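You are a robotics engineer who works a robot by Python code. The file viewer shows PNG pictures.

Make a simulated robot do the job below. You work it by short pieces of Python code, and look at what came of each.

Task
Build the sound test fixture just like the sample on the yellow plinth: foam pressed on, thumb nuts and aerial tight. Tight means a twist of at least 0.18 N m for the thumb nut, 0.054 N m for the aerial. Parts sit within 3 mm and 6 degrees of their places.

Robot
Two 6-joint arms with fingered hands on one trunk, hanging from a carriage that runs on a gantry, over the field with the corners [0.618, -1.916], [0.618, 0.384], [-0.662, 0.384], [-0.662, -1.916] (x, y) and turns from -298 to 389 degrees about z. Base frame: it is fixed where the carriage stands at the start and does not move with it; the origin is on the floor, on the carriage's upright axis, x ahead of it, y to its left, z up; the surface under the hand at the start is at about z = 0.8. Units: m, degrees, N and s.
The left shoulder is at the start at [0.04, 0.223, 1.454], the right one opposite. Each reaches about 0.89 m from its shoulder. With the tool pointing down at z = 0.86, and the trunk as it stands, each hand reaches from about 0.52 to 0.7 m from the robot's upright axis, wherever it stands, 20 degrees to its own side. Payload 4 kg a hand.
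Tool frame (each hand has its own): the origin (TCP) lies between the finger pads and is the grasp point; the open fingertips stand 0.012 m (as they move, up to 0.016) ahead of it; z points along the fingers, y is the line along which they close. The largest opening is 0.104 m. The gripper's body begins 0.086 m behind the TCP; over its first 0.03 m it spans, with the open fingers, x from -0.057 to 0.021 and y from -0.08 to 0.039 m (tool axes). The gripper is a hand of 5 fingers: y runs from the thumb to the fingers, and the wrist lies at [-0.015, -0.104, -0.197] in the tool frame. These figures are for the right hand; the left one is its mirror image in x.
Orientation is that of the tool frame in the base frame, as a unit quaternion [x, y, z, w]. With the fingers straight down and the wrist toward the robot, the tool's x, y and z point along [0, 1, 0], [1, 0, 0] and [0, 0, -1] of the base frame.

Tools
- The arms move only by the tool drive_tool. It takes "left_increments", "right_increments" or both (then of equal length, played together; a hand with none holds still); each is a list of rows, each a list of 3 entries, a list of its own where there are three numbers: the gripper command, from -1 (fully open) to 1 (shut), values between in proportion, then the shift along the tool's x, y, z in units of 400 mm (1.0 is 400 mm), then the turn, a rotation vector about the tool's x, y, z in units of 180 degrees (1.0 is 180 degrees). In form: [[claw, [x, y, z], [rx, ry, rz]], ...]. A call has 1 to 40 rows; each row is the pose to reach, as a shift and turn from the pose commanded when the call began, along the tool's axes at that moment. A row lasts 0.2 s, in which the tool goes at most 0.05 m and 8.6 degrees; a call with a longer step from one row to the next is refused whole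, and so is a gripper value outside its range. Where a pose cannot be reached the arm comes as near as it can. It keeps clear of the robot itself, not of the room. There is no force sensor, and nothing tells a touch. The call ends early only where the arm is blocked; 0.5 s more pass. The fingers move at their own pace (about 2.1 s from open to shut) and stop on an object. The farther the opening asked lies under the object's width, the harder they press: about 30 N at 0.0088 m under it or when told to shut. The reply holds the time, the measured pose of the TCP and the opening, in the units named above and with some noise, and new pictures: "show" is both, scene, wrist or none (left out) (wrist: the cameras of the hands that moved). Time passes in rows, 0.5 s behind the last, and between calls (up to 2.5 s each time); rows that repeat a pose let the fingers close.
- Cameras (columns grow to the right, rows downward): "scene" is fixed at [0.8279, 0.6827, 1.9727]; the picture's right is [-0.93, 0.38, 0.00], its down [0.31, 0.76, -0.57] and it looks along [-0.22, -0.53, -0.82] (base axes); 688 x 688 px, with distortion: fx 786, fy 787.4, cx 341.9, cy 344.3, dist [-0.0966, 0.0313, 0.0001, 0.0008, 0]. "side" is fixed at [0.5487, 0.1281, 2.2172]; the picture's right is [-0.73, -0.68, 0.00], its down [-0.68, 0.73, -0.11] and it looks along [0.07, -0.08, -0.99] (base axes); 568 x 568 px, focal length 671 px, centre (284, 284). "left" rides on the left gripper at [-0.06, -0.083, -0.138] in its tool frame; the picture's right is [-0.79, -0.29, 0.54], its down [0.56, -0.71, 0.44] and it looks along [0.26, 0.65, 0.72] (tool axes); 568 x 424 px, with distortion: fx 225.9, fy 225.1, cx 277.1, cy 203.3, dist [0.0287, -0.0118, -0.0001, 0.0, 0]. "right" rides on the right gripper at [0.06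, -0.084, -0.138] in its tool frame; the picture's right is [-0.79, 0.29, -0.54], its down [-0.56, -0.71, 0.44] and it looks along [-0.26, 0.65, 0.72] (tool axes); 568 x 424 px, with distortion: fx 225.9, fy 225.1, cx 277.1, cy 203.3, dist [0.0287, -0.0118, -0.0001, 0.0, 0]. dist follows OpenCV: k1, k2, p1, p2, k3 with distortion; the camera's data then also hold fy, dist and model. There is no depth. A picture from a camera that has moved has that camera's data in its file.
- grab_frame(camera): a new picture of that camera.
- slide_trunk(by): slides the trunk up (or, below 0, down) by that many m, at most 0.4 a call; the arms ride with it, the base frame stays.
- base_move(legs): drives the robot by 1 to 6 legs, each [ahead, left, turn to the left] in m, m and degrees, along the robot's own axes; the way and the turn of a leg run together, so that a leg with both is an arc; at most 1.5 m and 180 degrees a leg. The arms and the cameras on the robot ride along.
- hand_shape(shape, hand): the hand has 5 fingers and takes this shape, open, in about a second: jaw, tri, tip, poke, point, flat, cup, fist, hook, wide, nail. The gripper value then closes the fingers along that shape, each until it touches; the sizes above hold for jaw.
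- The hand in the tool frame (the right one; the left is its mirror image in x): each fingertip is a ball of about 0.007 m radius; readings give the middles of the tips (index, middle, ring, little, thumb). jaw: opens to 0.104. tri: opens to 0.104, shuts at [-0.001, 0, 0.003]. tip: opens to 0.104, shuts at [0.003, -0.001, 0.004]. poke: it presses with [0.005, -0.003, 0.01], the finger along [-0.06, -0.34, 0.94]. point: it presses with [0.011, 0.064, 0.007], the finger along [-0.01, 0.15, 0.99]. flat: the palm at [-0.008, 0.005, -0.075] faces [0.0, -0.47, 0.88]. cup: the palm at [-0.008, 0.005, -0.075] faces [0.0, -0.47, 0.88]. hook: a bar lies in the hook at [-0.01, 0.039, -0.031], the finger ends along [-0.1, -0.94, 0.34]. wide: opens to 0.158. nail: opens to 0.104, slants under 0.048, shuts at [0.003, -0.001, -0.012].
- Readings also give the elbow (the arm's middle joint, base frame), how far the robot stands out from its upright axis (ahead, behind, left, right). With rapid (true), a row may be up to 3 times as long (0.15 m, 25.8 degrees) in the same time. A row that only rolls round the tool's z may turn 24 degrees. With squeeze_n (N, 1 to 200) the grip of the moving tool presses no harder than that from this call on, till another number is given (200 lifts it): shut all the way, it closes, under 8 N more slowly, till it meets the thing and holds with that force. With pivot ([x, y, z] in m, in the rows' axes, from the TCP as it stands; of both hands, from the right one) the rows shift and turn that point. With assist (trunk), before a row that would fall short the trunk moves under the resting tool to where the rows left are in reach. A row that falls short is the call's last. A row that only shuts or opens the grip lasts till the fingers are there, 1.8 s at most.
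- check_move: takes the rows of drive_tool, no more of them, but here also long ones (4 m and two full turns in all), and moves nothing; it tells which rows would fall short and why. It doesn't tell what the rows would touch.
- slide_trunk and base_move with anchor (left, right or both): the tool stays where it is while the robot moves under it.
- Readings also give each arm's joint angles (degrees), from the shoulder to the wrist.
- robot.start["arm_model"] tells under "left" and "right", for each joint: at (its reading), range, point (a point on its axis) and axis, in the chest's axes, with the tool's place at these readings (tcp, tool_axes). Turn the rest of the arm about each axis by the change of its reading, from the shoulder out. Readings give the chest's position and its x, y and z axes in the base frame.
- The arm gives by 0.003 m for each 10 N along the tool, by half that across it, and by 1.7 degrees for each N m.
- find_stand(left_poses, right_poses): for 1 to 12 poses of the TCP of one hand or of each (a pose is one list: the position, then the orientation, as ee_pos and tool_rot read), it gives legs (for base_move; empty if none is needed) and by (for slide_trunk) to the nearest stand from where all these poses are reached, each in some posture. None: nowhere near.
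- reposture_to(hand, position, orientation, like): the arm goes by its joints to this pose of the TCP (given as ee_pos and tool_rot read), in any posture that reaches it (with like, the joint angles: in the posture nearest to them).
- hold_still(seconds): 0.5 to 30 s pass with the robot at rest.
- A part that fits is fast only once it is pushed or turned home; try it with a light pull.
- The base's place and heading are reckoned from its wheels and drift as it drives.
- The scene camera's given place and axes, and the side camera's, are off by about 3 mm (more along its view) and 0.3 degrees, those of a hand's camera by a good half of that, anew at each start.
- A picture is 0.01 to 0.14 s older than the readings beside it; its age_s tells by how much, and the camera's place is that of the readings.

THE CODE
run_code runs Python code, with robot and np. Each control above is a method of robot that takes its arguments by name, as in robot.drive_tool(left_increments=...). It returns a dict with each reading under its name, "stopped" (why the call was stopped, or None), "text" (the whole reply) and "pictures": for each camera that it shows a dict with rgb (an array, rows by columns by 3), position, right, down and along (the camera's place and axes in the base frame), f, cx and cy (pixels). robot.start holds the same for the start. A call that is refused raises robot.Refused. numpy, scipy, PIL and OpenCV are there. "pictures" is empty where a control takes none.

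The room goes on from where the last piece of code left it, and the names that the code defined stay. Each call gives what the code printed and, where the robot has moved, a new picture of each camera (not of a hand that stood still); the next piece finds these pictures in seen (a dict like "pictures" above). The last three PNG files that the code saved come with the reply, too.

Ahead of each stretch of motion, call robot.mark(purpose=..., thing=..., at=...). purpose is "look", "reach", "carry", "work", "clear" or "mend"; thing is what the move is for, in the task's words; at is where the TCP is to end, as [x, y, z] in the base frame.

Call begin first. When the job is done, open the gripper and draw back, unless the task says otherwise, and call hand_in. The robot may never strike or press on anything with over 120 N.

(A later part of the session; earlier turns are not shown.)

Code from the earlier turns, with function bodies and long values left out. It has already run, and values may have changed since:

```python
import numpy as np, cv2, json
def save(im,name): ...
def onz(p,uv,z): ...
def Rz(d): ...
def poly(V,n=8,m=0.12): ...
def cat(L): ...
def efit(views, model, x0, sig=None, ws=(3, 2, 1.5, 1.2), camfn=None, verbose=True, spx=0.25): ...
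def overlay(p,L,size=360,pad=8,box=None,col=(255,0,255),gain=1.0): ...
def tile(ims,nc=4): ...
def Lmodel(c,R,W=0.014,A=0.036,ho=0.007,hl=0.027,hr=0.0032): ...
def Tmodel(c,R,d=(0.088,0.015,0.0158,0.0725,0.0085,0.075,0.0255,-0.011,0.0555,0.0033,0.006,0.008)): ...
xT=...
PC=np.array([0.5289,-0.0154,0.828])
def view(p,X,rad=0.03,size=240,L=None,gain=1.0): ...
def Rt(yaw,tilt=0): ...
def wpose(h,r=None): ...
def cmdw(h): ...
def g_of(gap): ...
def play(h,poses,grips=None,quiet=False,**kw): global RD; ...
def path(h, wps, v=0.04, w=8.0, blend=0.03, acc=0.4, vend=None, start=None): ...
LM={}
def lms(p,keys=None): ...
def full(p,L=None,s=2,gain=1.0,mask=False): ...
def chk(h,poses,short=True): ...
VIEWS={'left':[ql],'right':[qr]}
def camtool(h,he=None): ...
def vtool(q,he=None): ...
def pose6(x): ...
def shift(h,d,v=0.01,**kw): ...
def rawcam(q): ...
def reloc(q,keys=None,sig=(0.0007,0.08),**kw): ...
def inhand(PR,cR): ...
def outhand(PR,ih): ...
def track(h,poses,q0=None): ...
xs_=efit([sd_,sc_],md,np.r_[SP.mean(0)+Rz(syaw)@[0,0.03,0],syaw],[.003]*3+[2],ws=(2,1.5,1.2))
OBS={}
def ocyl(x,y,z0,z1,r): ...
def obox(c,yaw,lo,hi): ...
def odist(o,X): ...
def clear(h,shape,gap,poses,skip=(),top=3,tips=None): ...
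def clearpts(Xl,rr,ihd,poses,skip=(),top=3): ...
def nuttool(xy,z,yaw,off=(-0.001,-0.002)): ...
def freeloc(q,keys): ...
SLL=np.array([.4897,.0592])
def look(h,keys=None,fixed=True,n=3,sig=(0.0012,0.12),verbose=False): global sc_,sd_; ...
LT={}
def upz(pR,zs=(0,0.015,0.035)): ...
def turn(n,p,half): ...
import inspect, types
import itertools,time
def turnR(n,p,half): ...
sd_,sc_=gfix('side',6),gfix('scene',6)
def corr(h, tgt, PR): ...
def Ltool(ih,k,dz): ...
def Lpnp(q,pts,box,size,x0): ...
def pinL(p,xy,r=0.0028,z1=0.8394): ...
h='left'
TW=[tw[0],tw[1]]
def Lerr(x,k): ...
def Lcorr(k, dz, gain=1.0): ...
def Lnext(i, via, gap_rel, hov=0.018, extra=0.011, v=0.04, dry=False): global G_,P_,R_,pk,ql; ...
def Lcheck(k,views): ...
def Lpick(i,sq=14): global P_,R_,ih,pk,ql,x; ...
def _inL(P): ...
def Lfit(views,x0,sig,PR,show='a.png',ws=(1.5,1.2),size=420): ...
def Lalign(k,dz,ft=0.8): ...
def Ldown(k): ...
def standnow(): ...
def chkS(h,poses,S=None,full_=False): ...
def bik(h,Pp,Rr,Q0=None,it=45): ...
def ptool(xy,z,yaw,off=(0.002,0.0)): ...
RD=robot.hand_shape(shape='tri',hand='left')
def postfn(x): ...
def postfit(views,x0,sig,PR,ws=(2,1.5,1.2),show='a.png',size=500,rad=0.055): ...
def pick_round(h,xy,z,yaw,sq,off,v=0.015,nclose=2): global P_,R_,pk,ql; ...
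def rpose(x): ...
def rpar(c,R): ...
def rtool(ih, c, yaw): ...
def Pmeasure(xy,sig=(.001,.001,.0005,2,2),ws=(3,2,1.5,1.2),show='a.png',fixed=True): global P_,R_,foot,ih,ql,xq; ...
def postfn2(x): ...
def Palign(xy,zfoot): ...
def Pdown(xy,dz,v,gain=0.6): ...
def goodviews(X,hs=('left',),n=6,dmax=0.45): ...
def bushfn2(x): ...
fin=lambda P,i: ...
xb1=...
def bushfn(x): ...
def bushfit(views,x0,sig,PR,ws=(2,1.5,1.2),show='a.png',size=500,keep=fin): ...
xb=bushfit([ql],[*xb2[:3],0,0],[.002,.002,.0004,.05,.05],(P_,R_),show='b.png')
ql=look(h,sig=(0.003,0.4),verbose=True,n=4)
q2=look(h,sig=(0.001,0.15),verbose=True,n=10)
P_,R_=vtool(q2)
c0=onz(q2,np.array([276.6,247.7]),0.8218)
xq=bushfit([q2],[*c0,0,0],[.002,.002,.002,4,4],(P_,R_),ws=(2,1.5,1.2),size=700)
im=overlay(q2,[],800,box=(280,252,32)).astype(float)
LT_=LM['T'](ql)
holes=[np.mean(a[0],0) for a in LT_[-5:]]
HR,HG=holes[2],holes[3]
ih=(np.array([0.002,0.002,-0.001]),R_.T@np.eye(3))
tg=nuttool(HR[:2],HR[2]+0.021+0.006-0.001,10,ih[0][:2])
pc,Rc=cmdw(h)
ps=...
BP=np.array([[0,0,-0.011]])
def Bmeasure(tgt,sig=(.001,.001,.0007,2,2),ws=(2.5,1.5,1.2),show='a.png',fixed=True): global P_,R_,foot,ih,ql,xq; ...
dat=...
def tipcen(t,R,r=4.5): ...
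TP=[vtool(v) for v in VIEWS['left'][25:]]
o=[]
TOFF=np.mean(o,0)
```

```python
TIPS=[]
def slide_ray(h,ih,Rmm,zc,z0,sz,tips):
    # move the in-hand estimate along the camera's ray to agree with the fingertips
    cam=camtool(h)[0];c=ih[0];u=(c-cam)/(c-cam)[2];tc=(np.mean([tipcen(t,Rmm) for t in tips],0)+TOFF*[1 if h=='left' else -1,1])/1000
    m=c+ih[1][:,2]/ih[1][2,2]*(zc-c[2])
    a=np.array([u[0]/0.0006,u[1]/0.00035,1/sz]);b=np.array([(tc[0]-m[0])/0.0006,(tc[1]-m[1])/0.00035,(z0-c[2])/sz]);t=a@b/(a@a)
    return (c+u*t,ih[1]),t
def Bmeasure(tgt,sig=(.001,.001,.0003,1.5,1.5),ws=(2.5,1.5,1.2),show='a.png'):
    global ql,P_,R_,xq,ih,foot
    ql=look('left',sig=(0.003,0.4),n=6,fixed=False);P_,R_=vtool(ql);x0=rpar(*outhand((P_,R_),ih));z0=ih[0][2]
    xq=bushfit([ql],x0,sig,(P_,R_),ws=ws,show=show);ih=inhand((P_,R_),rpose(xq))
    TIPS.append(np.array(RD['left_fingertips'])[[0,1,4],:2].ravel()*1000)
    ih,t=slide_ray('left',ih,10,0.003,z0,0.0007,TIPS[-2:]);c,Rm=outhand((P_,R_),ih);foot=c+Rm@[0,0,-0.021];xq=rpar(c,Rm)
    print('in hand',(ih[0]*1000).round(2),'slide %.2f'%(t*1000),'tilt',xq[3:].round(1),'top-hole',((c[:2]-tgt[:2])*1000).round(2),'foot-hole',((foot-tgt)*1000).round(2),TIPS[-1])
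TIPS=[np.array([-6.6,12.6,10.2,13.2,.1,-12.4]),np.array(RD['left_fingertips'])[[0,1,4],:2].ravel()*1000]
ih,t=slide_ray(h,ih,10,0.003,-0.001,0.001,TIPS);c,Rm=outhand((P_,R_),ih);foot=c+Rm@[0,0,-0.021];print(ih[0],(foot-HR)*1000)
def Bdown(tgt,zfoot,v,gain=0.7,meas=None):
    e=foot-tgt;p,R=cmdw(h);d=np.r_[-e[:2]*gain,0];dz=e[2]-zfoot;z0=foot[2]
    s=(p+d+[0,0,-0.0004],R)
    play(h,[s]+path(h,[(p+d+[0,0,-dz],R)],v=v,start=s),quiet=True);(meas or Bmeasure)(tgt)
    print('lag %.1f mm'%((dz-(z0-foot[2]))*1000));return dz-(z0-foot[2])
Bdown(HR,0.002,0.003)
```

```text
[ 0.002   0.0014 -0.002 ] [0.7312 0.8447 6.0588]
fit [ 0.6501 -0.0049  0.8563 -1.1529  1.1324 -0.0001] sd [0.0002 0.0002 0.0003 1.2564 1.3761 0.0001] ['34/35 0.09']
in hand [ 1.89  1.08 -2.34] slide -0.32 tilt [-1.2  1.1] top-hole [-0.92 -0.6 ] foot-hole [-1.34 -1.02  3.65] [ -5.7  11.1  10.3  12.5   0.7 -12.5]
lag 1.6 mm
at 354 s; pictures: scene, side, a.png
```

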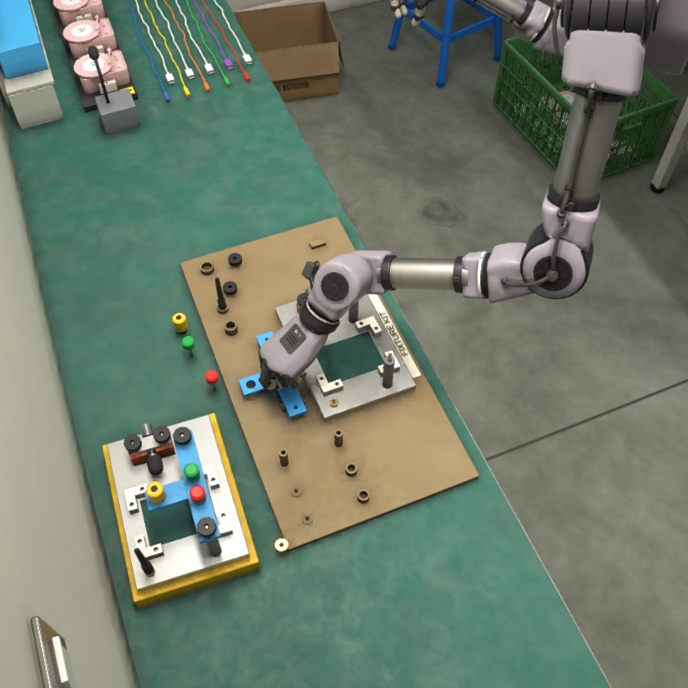

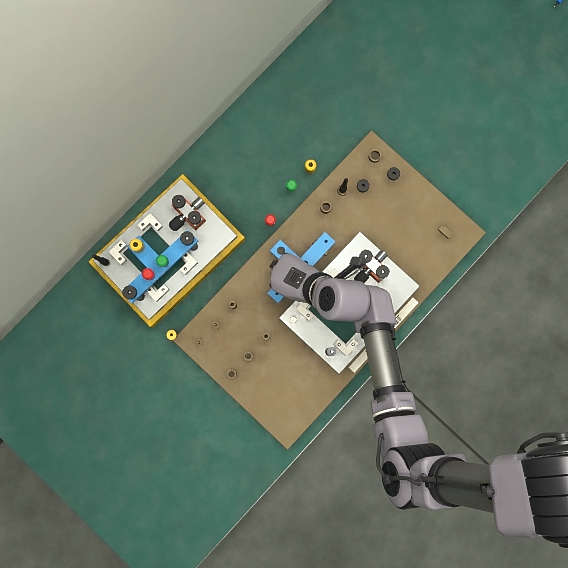

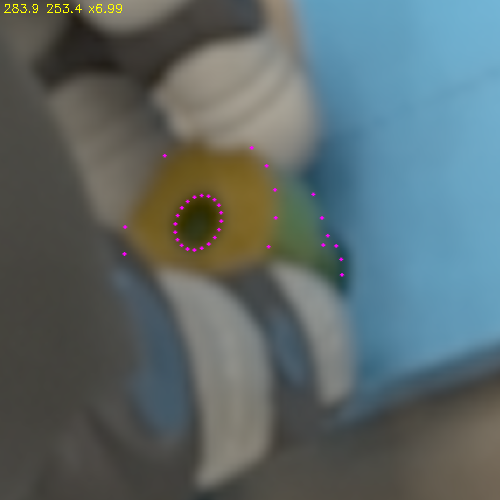

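```python
OCC=['Tfla','Tflb','Tfra','Tfrb','Tnra','Tnrb','Tnla','Tnlb','postR','postL','sad','micS','nut1','nut2','barS','T1','T2','jack','studLR','studLL','aer','aerb','h_p1','h_p2','red','green','yel','plate']
print({k:OBS[k] for k in('T1','T2','plate','h_p2')})
def lms(p,keys=None):
    out=[];cam=p['position']
    for k in (keys or LM):
        Pw,Tw=cat(LM[k](p));ok=np.isfinite(Pw).all(1);Pw,Tw=Pw[ok],Tw[ok]
        d=cam-Pw;L=np.linalg.norm(d,axis=1)[:,None];d=d/L;s=np.arange(0.004,0.16,0.003)
        X=(Pw[:,None,:]+d[:,None,:]*s[None,:,None]).reshape(-1,3);vis=np.ones(len(Pw),bool)
        for o in OCC:
            if o not in OBS or o==k or (k=='T' and o in('T1','T2')) or (k[:2]=='LL' and o[:3]=='T'+k[2:]): continue
            vis&=odist(OBS[o],X).reshape(len(Pw),-1).min(1)>0.0012
        if vis.any(): out.append((Pw[vis],Tw[vis]))
    return out
for v in VIEWS['left'][-2:]:
    t0=time.time();r_=reloc(v,sig=(0.003,0.4));f,Cv=freeloc(r_,None)
    print('tool old',vtool(v)[0],'new',vtool(r_)[0],'raw',vtool(dict(rawcam(v),h='left'))[0],'reading',TW[0]@v['tool'][0]+TW[1],'sd',(np.sqrt(np.diag(Cv))*1000).round(2),time.time()-t0)
print(cmdw(h)[0])
save(full(r_,lms(r_),s=2,mask=True),'a.png')
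```

```text
{'T1': ('b', array([ 0.6509, -0.0301,  0.832 ]), array([[1., 0., 0.],
       [0., 1., 0.],
       [0., 0., 1.]]), array([-0.015, -0.088, -0.02 ]), array([0.015, 0.088, 0.   ])), 'T2': ('b', array([ 0.6509, -0.0301,  0.832 ]), array([[1., 0., 0.],
       [0., 1., 0.],
       [0., 0., 1.]]), array([ 0.    , -0.0123, -0.02  ]), array([0.0725, 0.0197, 0.    ])), 'plate': ('b', array([ 0.5289, -0.0154,  0.8284]), array([[1., 0., 0.],
       [0., 1., 0.],
       [0., 0., 1.]]), array([-0.084, -0.154, -0.02 ]), array([0.084, 0.094, 0.   ])), 'h_p2': ('c', array([0.6061, 0.1247]), 0.8005, np.float64(0.8489803560008627), 0.007)}
loc dpos mm [ 0.7  -1.3   1.63] deg [-0.044  0.063 -0.115] n 242 med 0.14
tool old [ 0.6509 -0.006   0.857 ] new [ 0.6509 -0.006   0.857 ] raw [ 0.6502 -0.0044  0.8555] reading [ 0.6505 -0.0054  0.8581] sd [0.44 0.24 0.37 1.21 2.69 0.56] 0.5104763507843018
loc dpos mm [0.6  0.26 1.83] deg [-0.105  0.161  0.076] n 223 med 0.13
tool old [ 0.6492 -0.0071  0.8543] new [ 0.6492 -0.0071  0.8543] raw [ 0.6491 -0.0072  0.8528] reading [ 0.6494 -0.0067  0.8551] sd [0.42 0.25 0.38 1.25 2.66 0.57] 0.49405550956726074
[ 0.6487 -0.0074  0.8539]
at 354 s; pictures: a.png
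```

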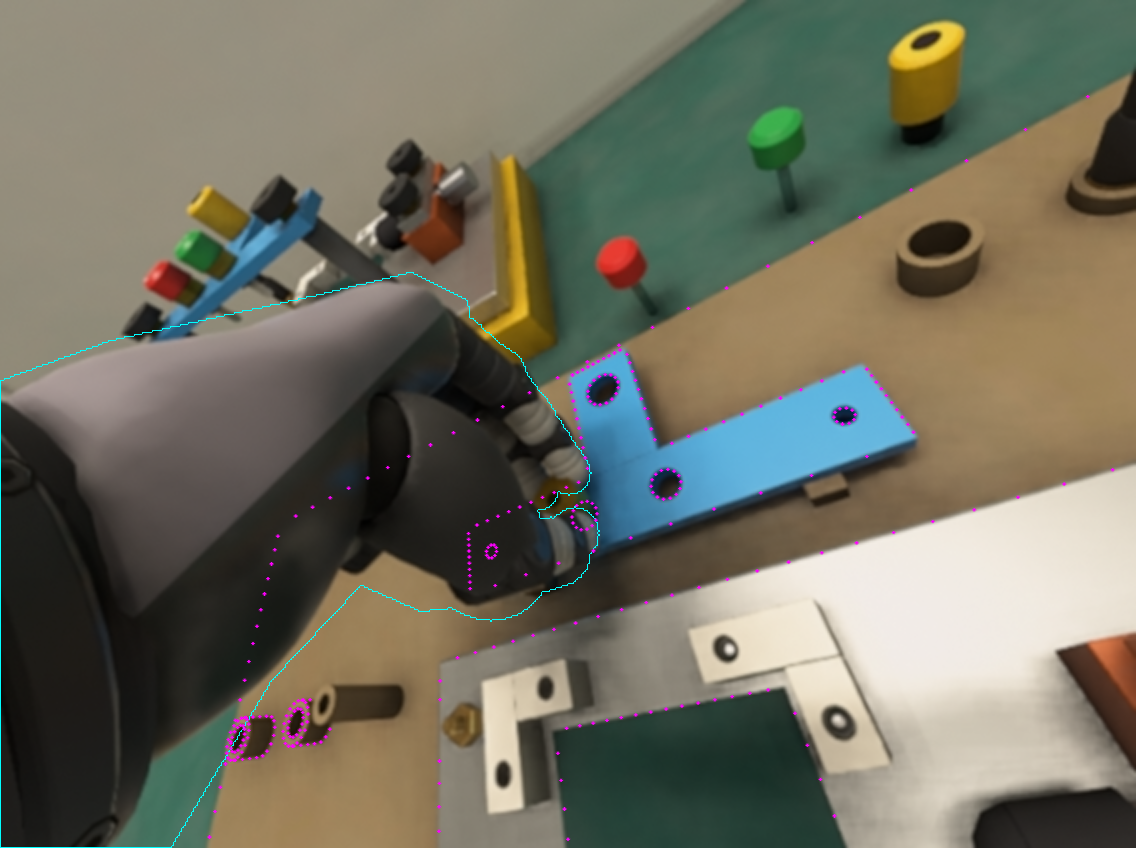

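```python
Bdown(HR,0.0018,0.003,gain=0.85)
if np.linalg.norm(0.5*(foot[:2]+xq[:2])-HR[:2])<0.0007:
    lag=Bdown(HR,-0.004,0.0025,gain=0.5)
```

```text
fit [ 0.6512 -0.0045  0.8549 -3.7631  1.5193 -0.    ] sd [0.0002 0.0002 0.0003 0.6333 1.1321 0.0002] ['34/35 0.16']
in hand [ 1.81  0.97 -2.44] slide -0.06 tilt [-3.8  1.5] top-hole [ 0.35 -0.04] foot-hole [-0.21 -1.41  2.05] [ -5.7  11.1  10.3  12.5   0.7 -12.5]
lag 0.2 mm
at 355 s; pictures: scene, side, a.png
```

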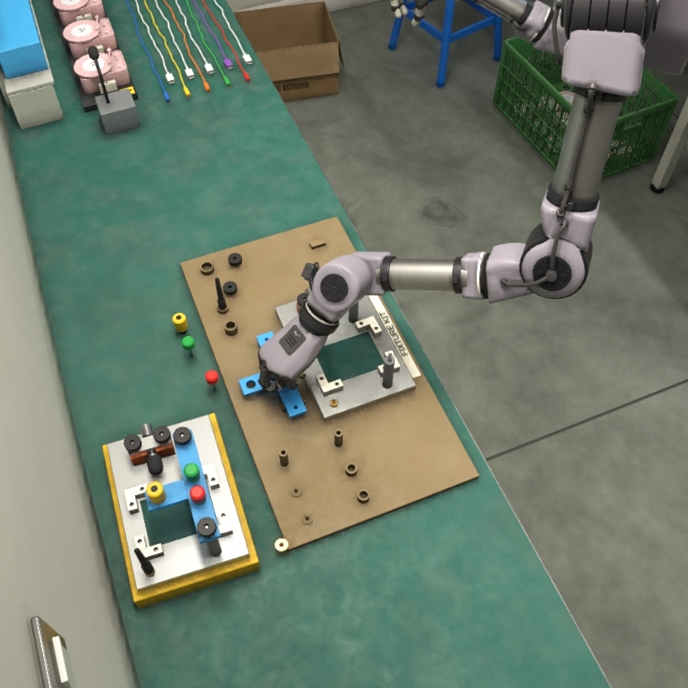

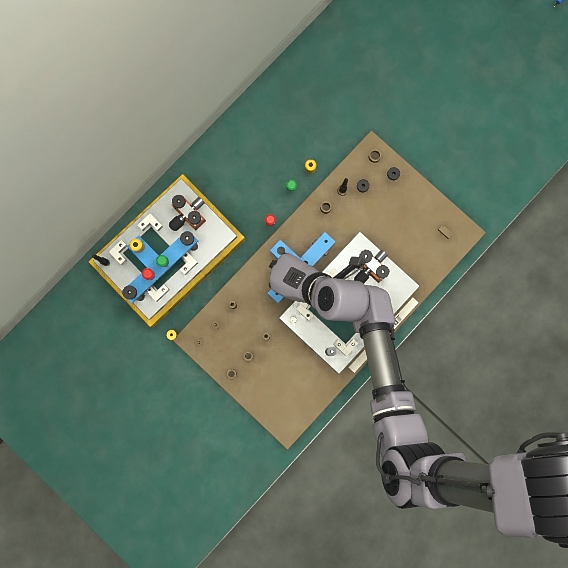

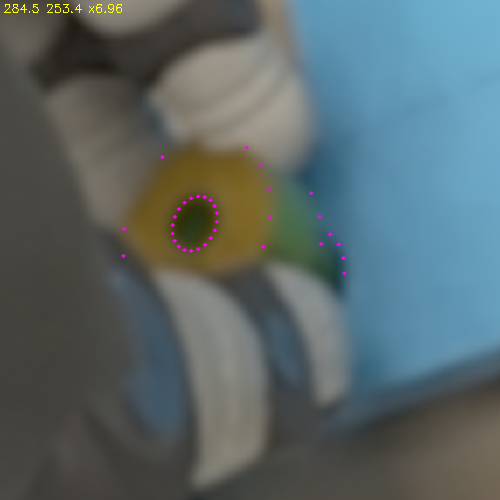

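```python
def Bmeasure(tgt,sig=(.001,.001,.0003,1,1),ws=(2.5,1.5,1.2),show='a.png'):
    global ql,P_,R_,xq,ih,foot
    ql=look('left',sig=(0.003,0.4),n=6,fixed=False);P_,R_=vtool(ql);x0=rpar(*outhand((P_,R_),ih));z0=ih[0][2];x0[3:]*=0.5
    xq=bushfit([ql],x0,sig,(P_,R_),ws=ws,show=show,keep=lambda P,i:np.isfinite(P).all(1)&(P[:,2]>x0[2]-0.0112));ih=inhand((P_,R_),rpose(xq))
    TIPS.append(np.array(RD['left_fingertips'])[[0,1,4],:2].ravel()*1000)
    ih,t=slide_ray('left',ih,10,0.003,z0,0.0007,TIPS[-2:]);c,Rm=outhand((P_,R_),ih);foot=c+Rm@[0,0,-0.021];xq=rpar(c,Rm)
    print('in hand',(ih[0]*1000).round(2),'slide %.2f'%(t*1000),'tilt',xq[3:].round(1),'top-hole',((c[:2]-tgt[:2])*1000).round(2),'foot-hole',((foot-tgt)*1000).round(2),TIPS[-1])
ih=(ih[0],R_.T@rpose([0,0,0,-0.8,1.0])[1]);c,Rm=outhand((P_,R_),ih);foot=c+Rm@[0,0,-0.021]
lag=Bdown(HR,-0.0035,0.002,gain=0.5)
xTn=efit([ql],lambda x,p,i:Tmodel(np.array(x[:3]),Rz(x[3]),np.r_[xT[4:],0.0081][:12] if False else (xT[4],xT[5],xT[6],xT[7],xT[8],xT[9],xT[10],xT[11],xT[12],xT[13],xT[14],xT[15])),xT[:4],[.002,.002,.0002,1],ws=(2,1.5,1.2))
```

```text
fit [ 0.6508 -0.0055  0.8485 -0.4381  0.7573 -0.0001] sd [0.0002 0.0002 0.0003 0.9462 0.9455 0.0001] ['32/33 0.15']
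in hand [ 1.51  0.97 -2.48] slide -0.09 tilt [-0.4  0.8] top-hole [-0.13 -1.12] foot-hole [-0.41 -1.28 -4.35] [ -7.1  12.4  10.3  12.5   0.6 -12.7]
lag -0.9 mm
fit [ 0.651  -0.0301  0.8318  0.0667] sd [0.0001 0.     0.0001 0.0611] ['92/144 0.14']
at 357 s; pictures: scene, left, side, a.png
```

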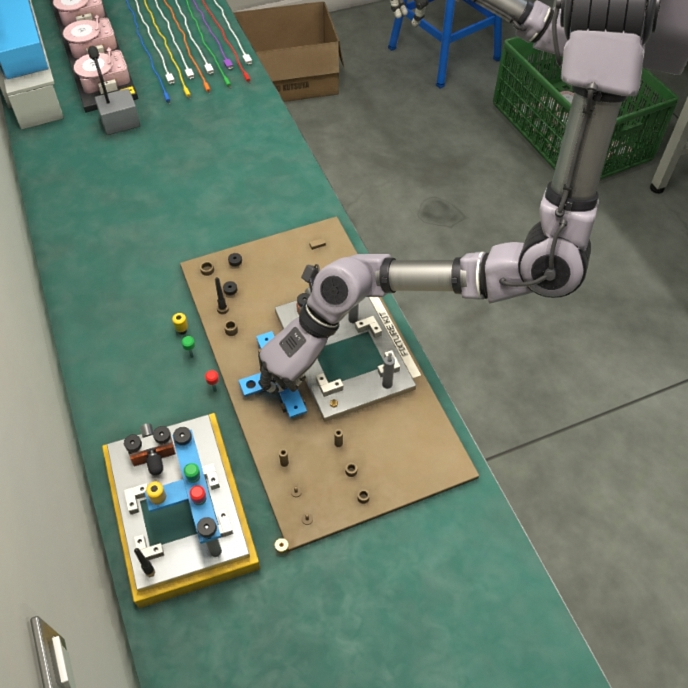

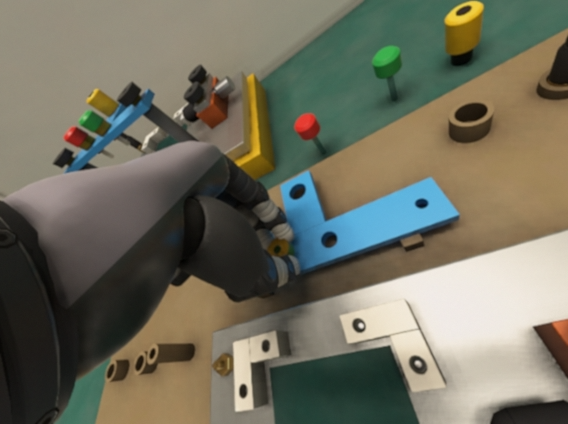

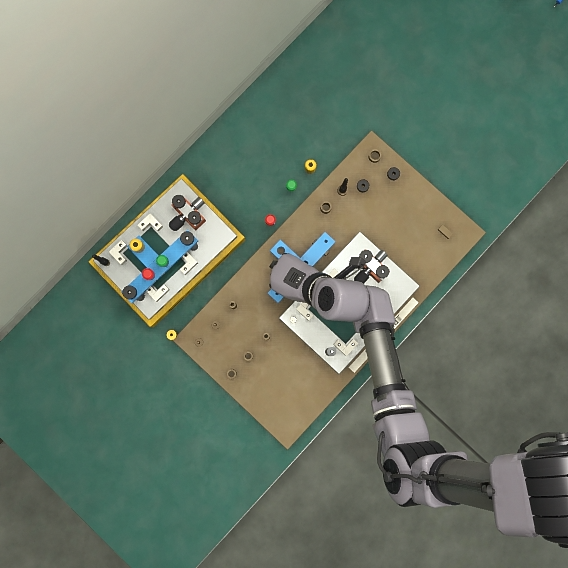

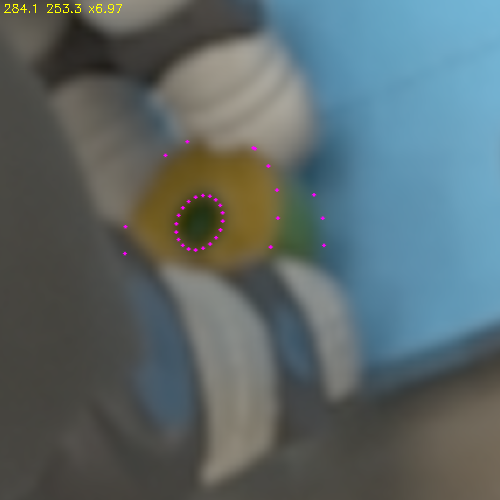

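```python
shift(h,[0.0001,0.0004,-0.0027],v=0.003,quiet=True)
pc,Rc=cmdw(h)
robot.mark(purpose='clear',thing='brass bush',at=[float(z) for z in pc+[0,0,0.04]])
play(h,[(pc,Rc)],[g_of(0.031)],quiet=True);print('released',RD['left_finger_gap'])
ql=look(h,sig=(0.003,0.4),n=5,fixed=False);P_,R_=vtool(ql)
xs1=bushfit([ql],[*HR[:2],0.842,0,0],[.0003,.0003,.003,1,1],(P_,R_),ws=(4,3,2,1.2),keep=lambda P,i:np.isfinite(P).all(1)&(P[:,2]>0.831))
OBS['bushR']=ocyl(*HR[:2],0.832,0.842,0.01);OCC.append('bushR')
for yw in(0,10,20,30):
    pk=ptool(xb1[:2],0.8232,yw)
    ps=path(h,[(pc+[0,0,0.04],Rc),(np.array([0.71,0.15,0.895]),Rt(yw)),(pk[0]+[-0.004,-0.01,0.05],pk[1]),(pk[0]+[0,0,0.018],pk[1])],v=0.04,w=8,blend=0.016)
    print(yw,len(ps),clear(h,'tri',0.031,ps[1:]+[pk],skip=('bushR','bush1','T1','T2'),top=3),track(h,ps+[pk])[1].min(),chk(h,ps+[pk])[:130])
```

```text
released 0.0339
fit [ 0.6507 -0.0041  0.8415  0.5032 -0.2018 -0.0003] sd [0.0002 0.0002 0.0004 0.7566 0.8207 0.0001] ['62/63 0.26']
0 11 [('sample', -11.0, 'mid2'), ('board', 0.4, 'th0'), ('table', 11.7, 'idx0')] 3.2539014794328676 every row is in reach
left fingertips at the last pose, as now bent (base frame): [[0.778, 0.246, 0.819], [0.774, 0.264, 0.819], [
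10 11 [('sample', -7.6, 'mid2'), ('board', 0.4, 'th0'), ('table', 11.7, 'idx0')] 4.691250617973839 every row is in reach
left fingertips at the last pose, as now bent (base frame): [[0.779, 0.251, 0.819], [0.772, 0.268, 0.819], [
20 11 [('sample', -6.7, 'idx2'), ('board', 0.4, 'th0'), ('table', 11.7, 'idx0')] 4.249027365354273 every row is in reach
left fingertips at the last pose, as now bent (base frame): [[0.78, 0.256, 0.819], [0.77, 0.271, 0.819], [0.
30 11 [('sample', -5.2, 'idx2'), ('board', 0.4, 'th0'), ('table', 11.7, 'idx0')] 3.313694848443424 every row is in reach
left fingertips at the last pose, as now bent (base frame): [[0.78, 0.26, 0.819], [0.767, 0.274, 0.819], [0.
at 359 s; pictures: scene, left, side, a.png
```

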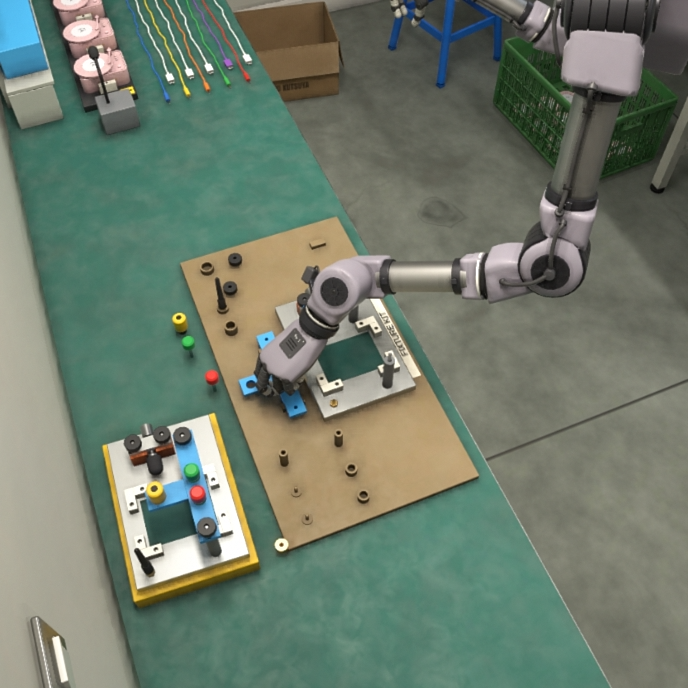

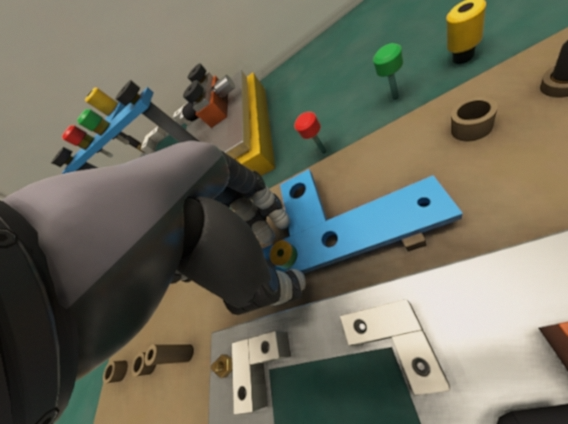

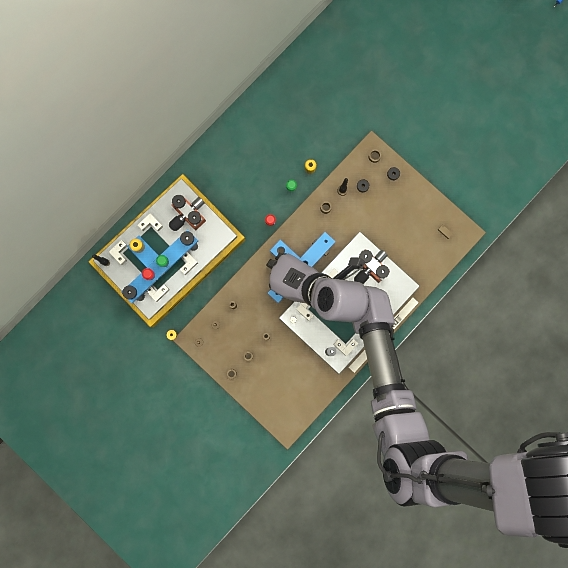

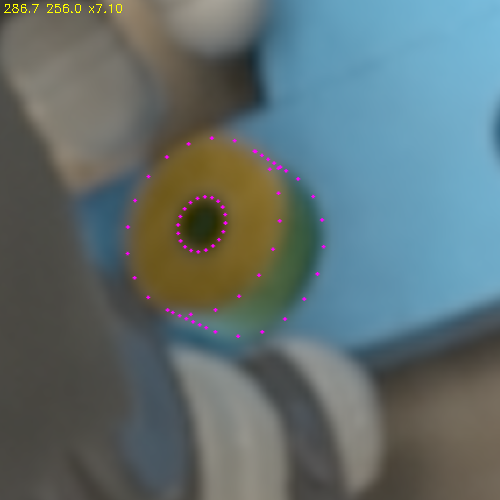

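```python
print({k:OBS[k] for k in('sample','sample2','sample3')})
SR=Rz(xs_[3]);S0_=np.array(xs_[:3])
def stow(P): return (np.array(P)-np.r_[PC[:2],0.8284])@Rz(-0.1).T@SR.T+S0_
v=VIEWS['left'][40]
Ls=[poly(stow([[PC[0]-.0835,PC[1]-.1535,.8284],[PC[0]+.0835,PC[1]-.1535,.8284],[PC[0]+.0835,PC[1]+.0945,.8284],[PC[0]-.0835,PC[1]+.0945,.8284]]),20,0.01)]
Ls=sum(Ls,[])
for k in LT: Ls+=Lmodel(stow(LT[k][0]),Rz(LT[k][1]+xs_[3]))
save(tile([view(w,[0.80,0.25,0.84],0.075,560,Ls) for w in (v,sc_,sd_,VIEWS['left'][25])],2),'a.png')
print(stow([PC[0]-.0835,PC[1]+.0945,.8284]),stow([*SLL[:2],0.9]),stow(LT['nl'][0]))
```

```text
{'sample': ('b', array([0.8832, 0.1644, 0.851 ]), array([[ 0.9988,  0.0492,  0.    ],
       [-0.0492,  0.9988,  0.    ],
       [ 0.    ,  0.    ,  1.    ]]), array([-0.092, -0.162, -0.05 ]), array([0.092, 0.102, 0.02 ])), 'sample2': ('b', array([0.8832, 0.1644, 0.851 ]), array([[ 0.9988,  0.0492,  0.    ],
       [-0.0492,  0.9988,  0.    ],
       [ 0.    ,  0.    ,  1.    ]]), array([-0.056, -0.09 , -0.05 ]), array([0.07 , 0.09 , 0.115])), 'sample3': ('b', array([0.8832, 0.1644, 0.851 ]), array([[ 0.9988,  0.0492,  0.    ],
       [-0.0492,  0.9988,  0.    ],
       [ 0.    ,  0.    ,  1.    ]]), array([-0.022, -0.154, -0.05 ]), array([ 0.054, -0.06 ,  0.052]))}
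[0.8046 0.263  0.851 ] [0.8479 0.2409 0.9226] [0.8151 0.2252 0.867 ]
at 359 s; pictures: a.png
```

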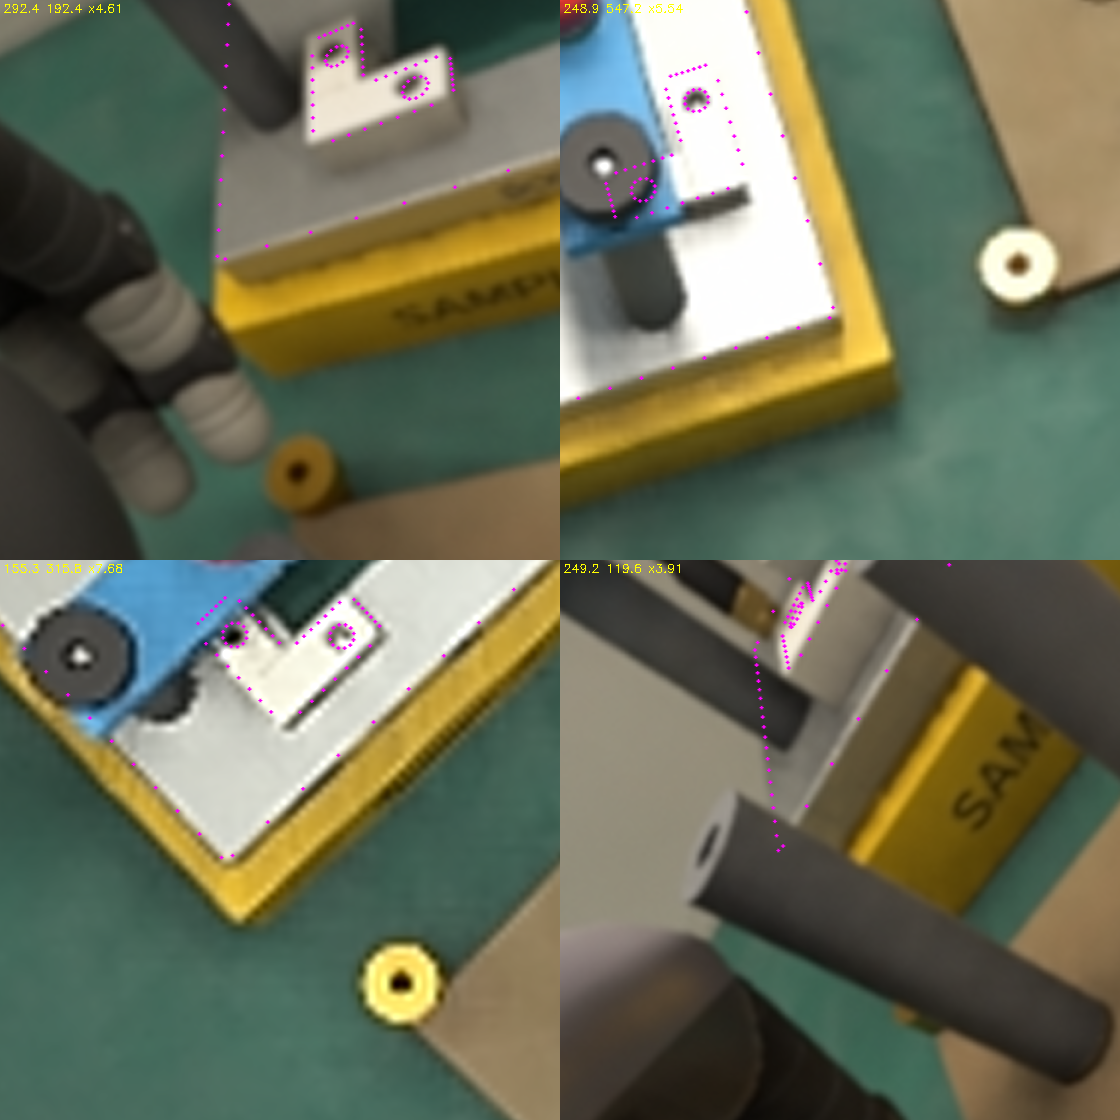

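```python
OBS['sample']=obox(S0_,xs_[3],[-0.093,-0.163,-0.05],[0.093,0.104,-0.015])
OBS['sampleP']=obox(S0_,xs_[3],[-0.0845,-0.1545,-0.05],[0.0845,0.0955,0.0005])
OBS['sampleL']=obox(S0_,xs_[3],[-0.072,-0.0585,-0.05],[0.072,0.0585,0.017])
for yw in(10,20,30,40,45,50):
    pk=ptool(xb1[:2],0.8232,yw)
    print(yw,clear(h,'tri',0.029,upz(pk,(0,.01,.02,.04)),skip=('bush1','board','table'),top=2),track(h,[(np.array([0.71,0.15,0.895]),Rt(yw))]+upz(pk,(0.05,0)))[1].round(1),chkS(h,upz(pk,(0.05,0,-0.004))))
```

```text
10 [('sample', 1.8, 'idx1'), ('sampleP', 4.2, 'idx2')] [27.8 15.2  4.7] ok
20 [('sample', 1.8, 'idx1'), ('sampleP', 4.4, 'idx2')] [27.7 15.1  4.2] ok
30 [('sample', 2.8, 'idx1'), ('sampleP', 5.7, 'idx2')] [27.3 14.8  3.3] ok
40 [('sample', 4.8, 'idx1'), ('sampleP', 9.8, 'idx2')] [26.5 14.   1.6] ok
45 [('sample', 6.1, 'idx1'), ('sampleP', 12.7, 'idx2')] [26.  13.4  0.1] ok
50 [('sample', 7.7, 'idx1'), ('sampleP', 15.8, 'idx2')] [25.3 12.5 -2.2] ok
at 359 s; pictures: scene, side
```

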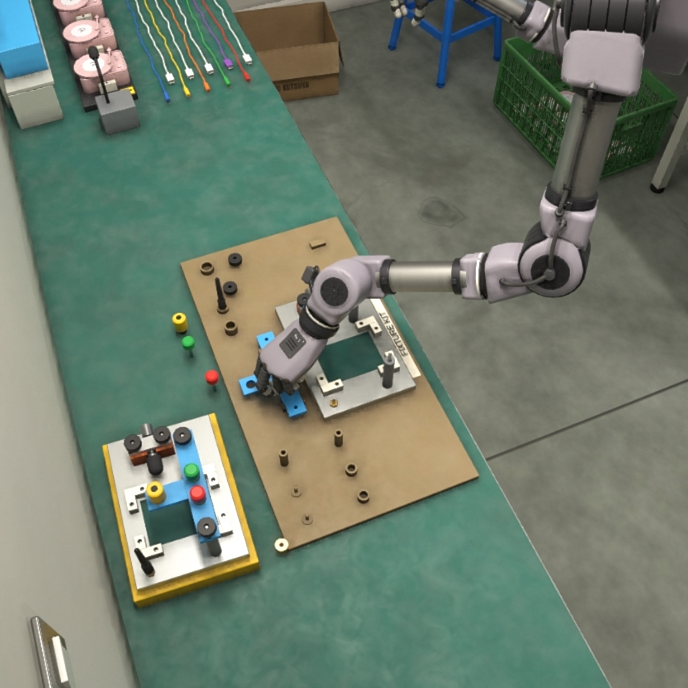

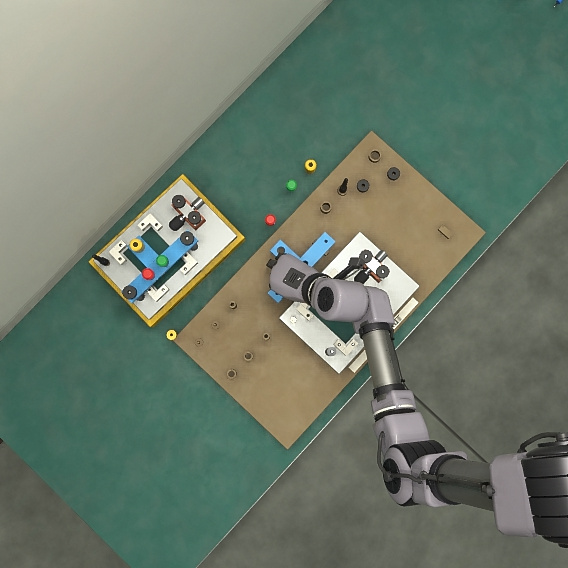

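```python
yw=44;pk=ptool(xb1[:2],0.823,yw);pc,Rc=cmdw(h)
ps=path(h,[(pc+[0,0,0.04],Rc),(np.array([0.70,0.15,0.895]),Rt(32)),(pk[0]+[-0.008,-0.008,0.05],pk[1]),(pk[0]+[-0.001,0,0.018],pk[1])],v=0.04,w=8,blend=0.016)
print(len(ps),clear(h,'tri',0.031,ps[1:],skip=('bushR','bush1','T1','T2'),top=3),chk(h,ps+[pk])[:30])
robot.mark(purpose='reach',thing='brass bush',at=[float(z) for z in pk[0]])
play(h,ps,g_of(0.029))
ql=look(h,sig=(0.003,0.4),verbose=True,n=4);P_,R_=vtool(ql);print(P_-cmdw(h)[0],RD['chest position'])
xb=bushfit([ql],[*xb1[:3],0,0],[.002,.002,.0004,.05,.05],(P_,R_),show='a.png',keep=lambda P,i:np.isfinite(P).all(1)&(P[:,2]>0.813))
save(full(ql,lms(ql),s=2),'b.png');print(xb[:3]-xb1)
```

```text
11 [('sample', 13.8, 'idx0'), ('sampleP', 16.0, 'idx1'), ('board', 18.2, 'th0')] every row is in reach
left fin
left t=361.7 pos [0.7529 0.2549 0.8408] yaw 44.00 z-axis [ 0.0003 -0.0045 -1.    ] | meas-cmd mm [-0.05 -0.49 -0.23] deg [-0.26 -0.02 -0.  ] gap 0.0288 stopped None
loc dpos mm [-0.39  0.6   0.38] deg [ 0.047  0.011 -0.024] n 13 med 0.10
[ 0.0012 -0.0017 -0.0003] [0.0383, -0.1267, 1.4547]
fit [ 0.7522  0.2564  0.8217 -0.     -0.0002  0.0001] sd [0.0002 0.0005 0.0004 0.05   0.05   0.0001] ['29/42 0.14']
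[-0.0004 -0.0005  0.    ]
at 362 s; pictures: scene, left, side, a.png, b.png
```

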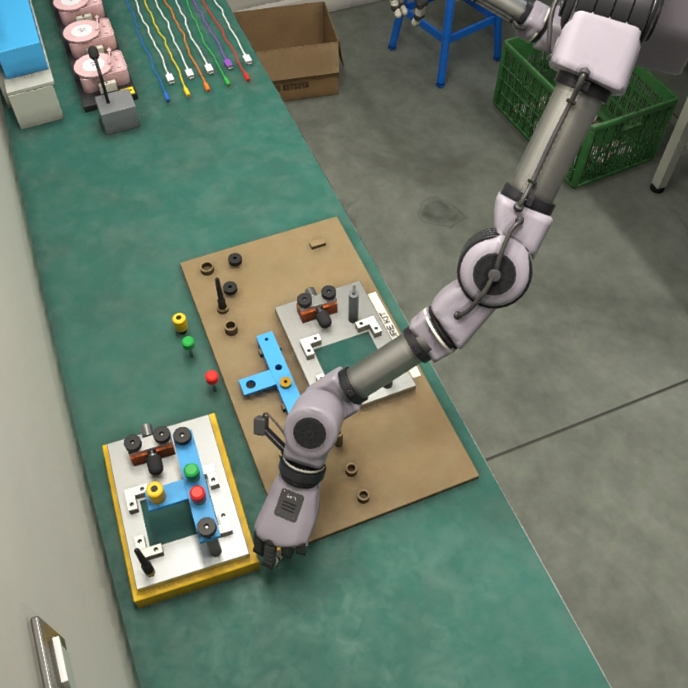

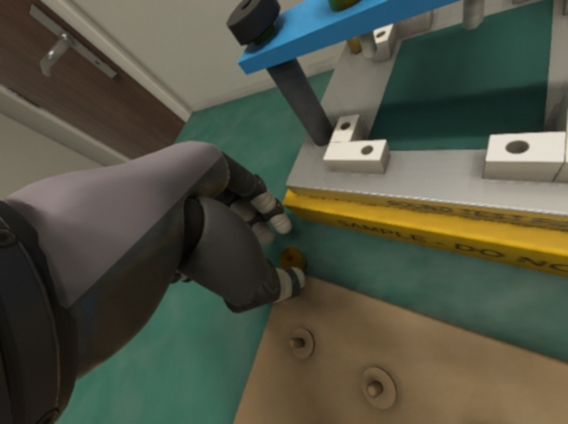

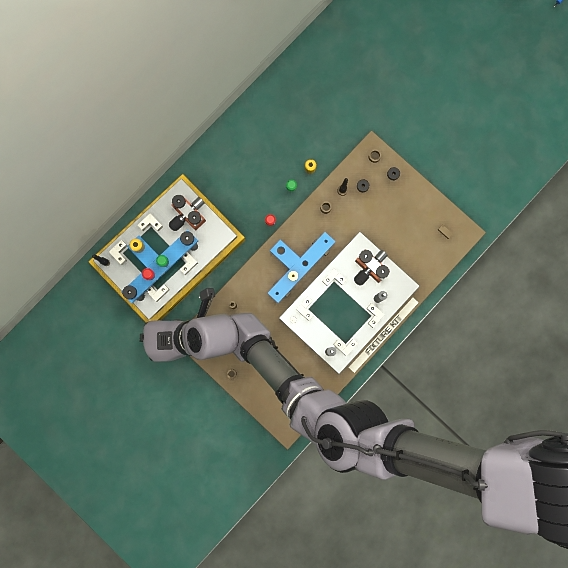

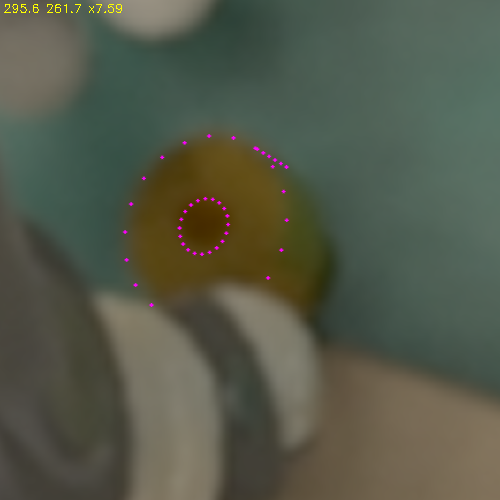

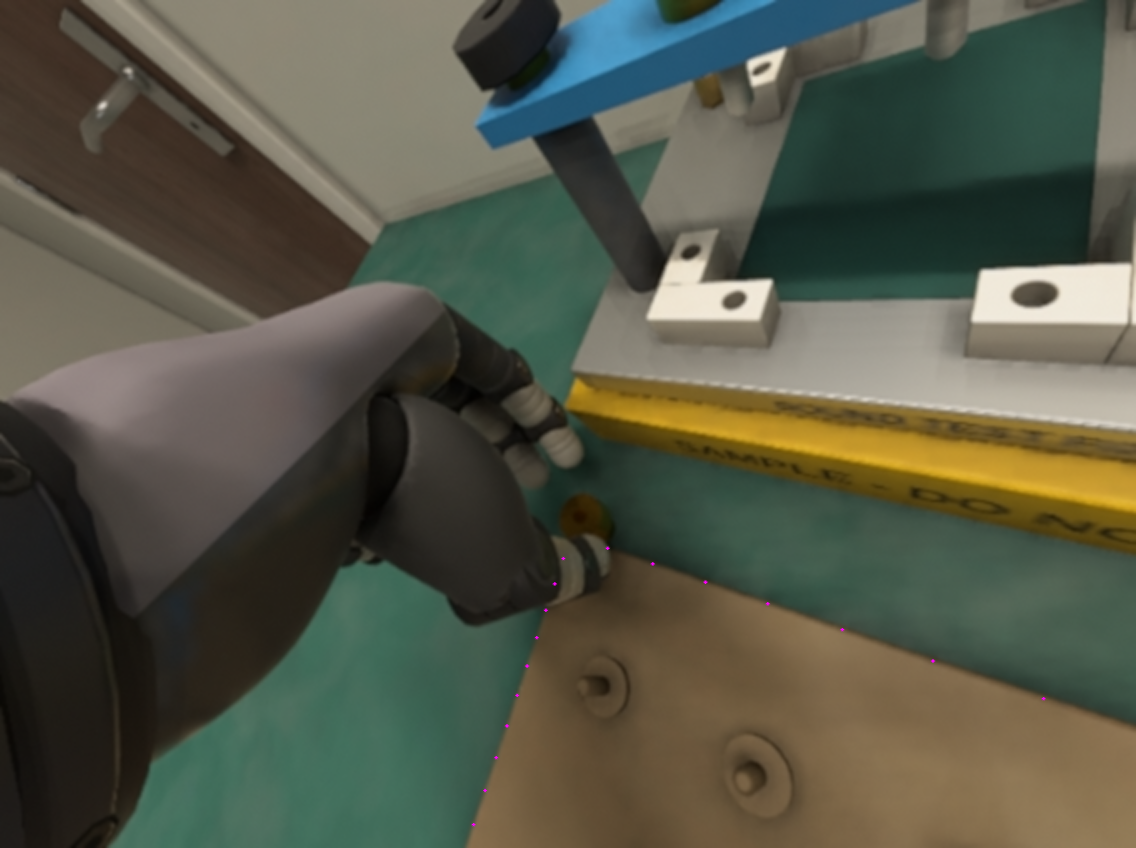

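```python
pick_round(h,xb[:2],xb[2]+0.0011,yw,12,(0.002,0.0008));OBS.pop('bush1')
ql=look(h,sig=(0.001,0.15),verbose=True,n=4,fixed=False);P_,R_=vtool(ql);print(P_-pk[0],RD['left_fingertips'],RD['left_finger_gap'])
xq=bushfit([ql],xb,[.002,.002,.0004,1,1],(P_,R_),ws=(3,2,1.5,1.2),keep=lambda P,i:np.isfinite(P).all(1)&(P[:,2]>0.813));print(xq-xb);ih=inhand((P_,R_),rpose(xq));print(ih[0])
TIPS=[np.array(RD['left_fingertips'])[[0,1,4],:2].ravel()*1000];print(tipcen(TIPS[0],10)+TOFF)
```

```text
left t=364.6 pos [0.7518 0.2558 0.8243] yaw 44.10 z-axis [ 0.0055 -0.0023 -1.    ] | meas-cmd mm [ 0.05 -0.21  1.1 ] deg [-0.59 -0.32  0.1 ] gap 0.0086 stopped None
loc dpos mm [ 1.18 -0.82 -0.53] deg [-0.076 -0.084  0.022] n 13 med 0.11
[0.0002 0.0004 0.0017] [[-0.0062, 0.0115, 0.0046], [0.0102, 0.011, 0.0043], [0.0267, -0.0073, -0.0617], [0.0417, -0.0088, -0.0674], [0.0008, -0.0159, 0.0036]] 0.0086
fit [ 0.7522  0.2549  0.8217 -0.028  -0.0241 -0.    ] sd [0.0004 0.0006 0.0004 0.9947 0.9919 0.0002] ['16/28 0.36']
[ 0.     -0.0014 -0.0001 -0.028  -0.0239 -0.0001]
[ 0.0008 -0.0006  0.0028]
[ 2.1759 -1.3963]
at 365 s; pictures: scene, left, side, a.png
```

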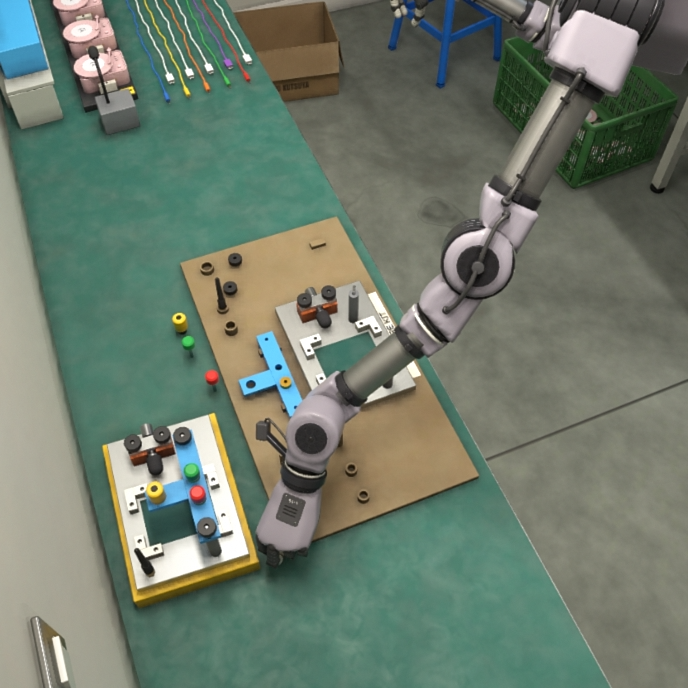

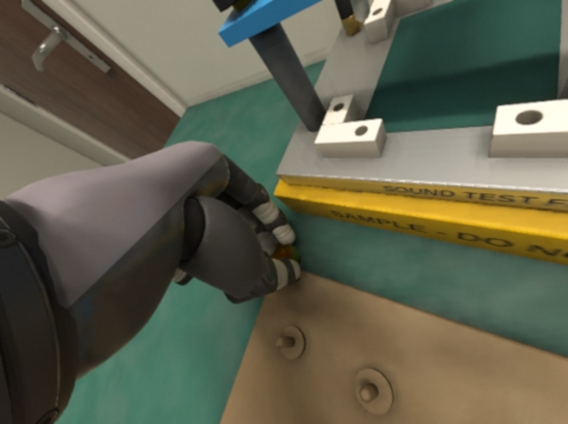

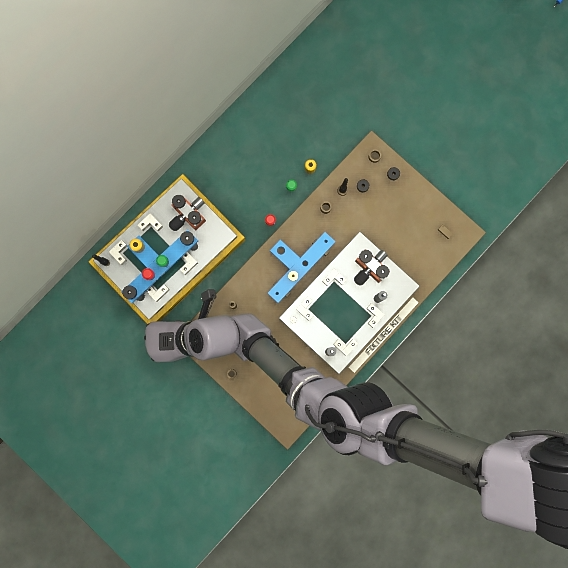

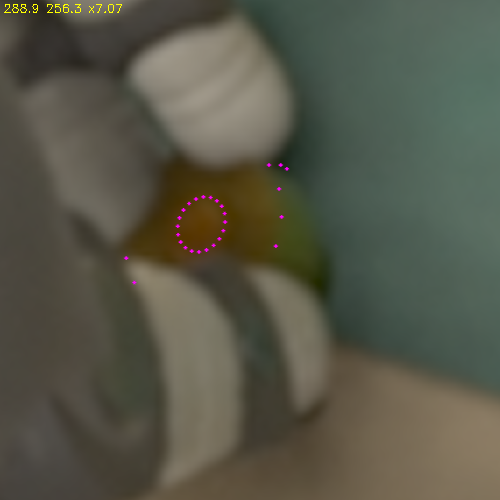

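```python
robot.mark(purpose='carry',thing='brass bush',at=[float(HG[0]),float(HG[1]),0.845])
q0=look(h,sig=(0.001,0.15),n=8,fixed=False)
shift(h,[0,0,0.007],v=0.004)
ql=look(h,sig=(0.001,0.15),verbose=True,n=8,fixed=False);P_,R_=vtool(ql);print(RD['left_fingertips'],RD['left_finger_gap'])
save(tile([np.clip((overlay(q,[],560,box=(282,254,30)).astype(float)-15)*2.0,0,255) for q in (q0,ql)],2),'a.png')
```

```text
left t=365.8 pos [0.7522 0.2551 0.8309] yaw 44.00 z-axis [ 0.0034  0.0029 -1.    ] | meas-cmd mm [ 0.45 -0.91  0.7 ] deg [-0.29 -0.2  -0.  ] gap 0.0081 stopped None
loc dpos mm [0.07 0.25 0.19] deg [ 0.026 -0.003 -0.04 ] n 15 med 0.09
[[-0.0059, 0.0077, 0.0024], [0.0098, 0.0092, 0.0041], [0.0271, -0.0057, -0.0647], [0.0427, -0.0068, -0.07], [0.0015, -0.0094, 0.0032]] 0.0081
at 366 s; pictures: scene, left, side, a.png
```

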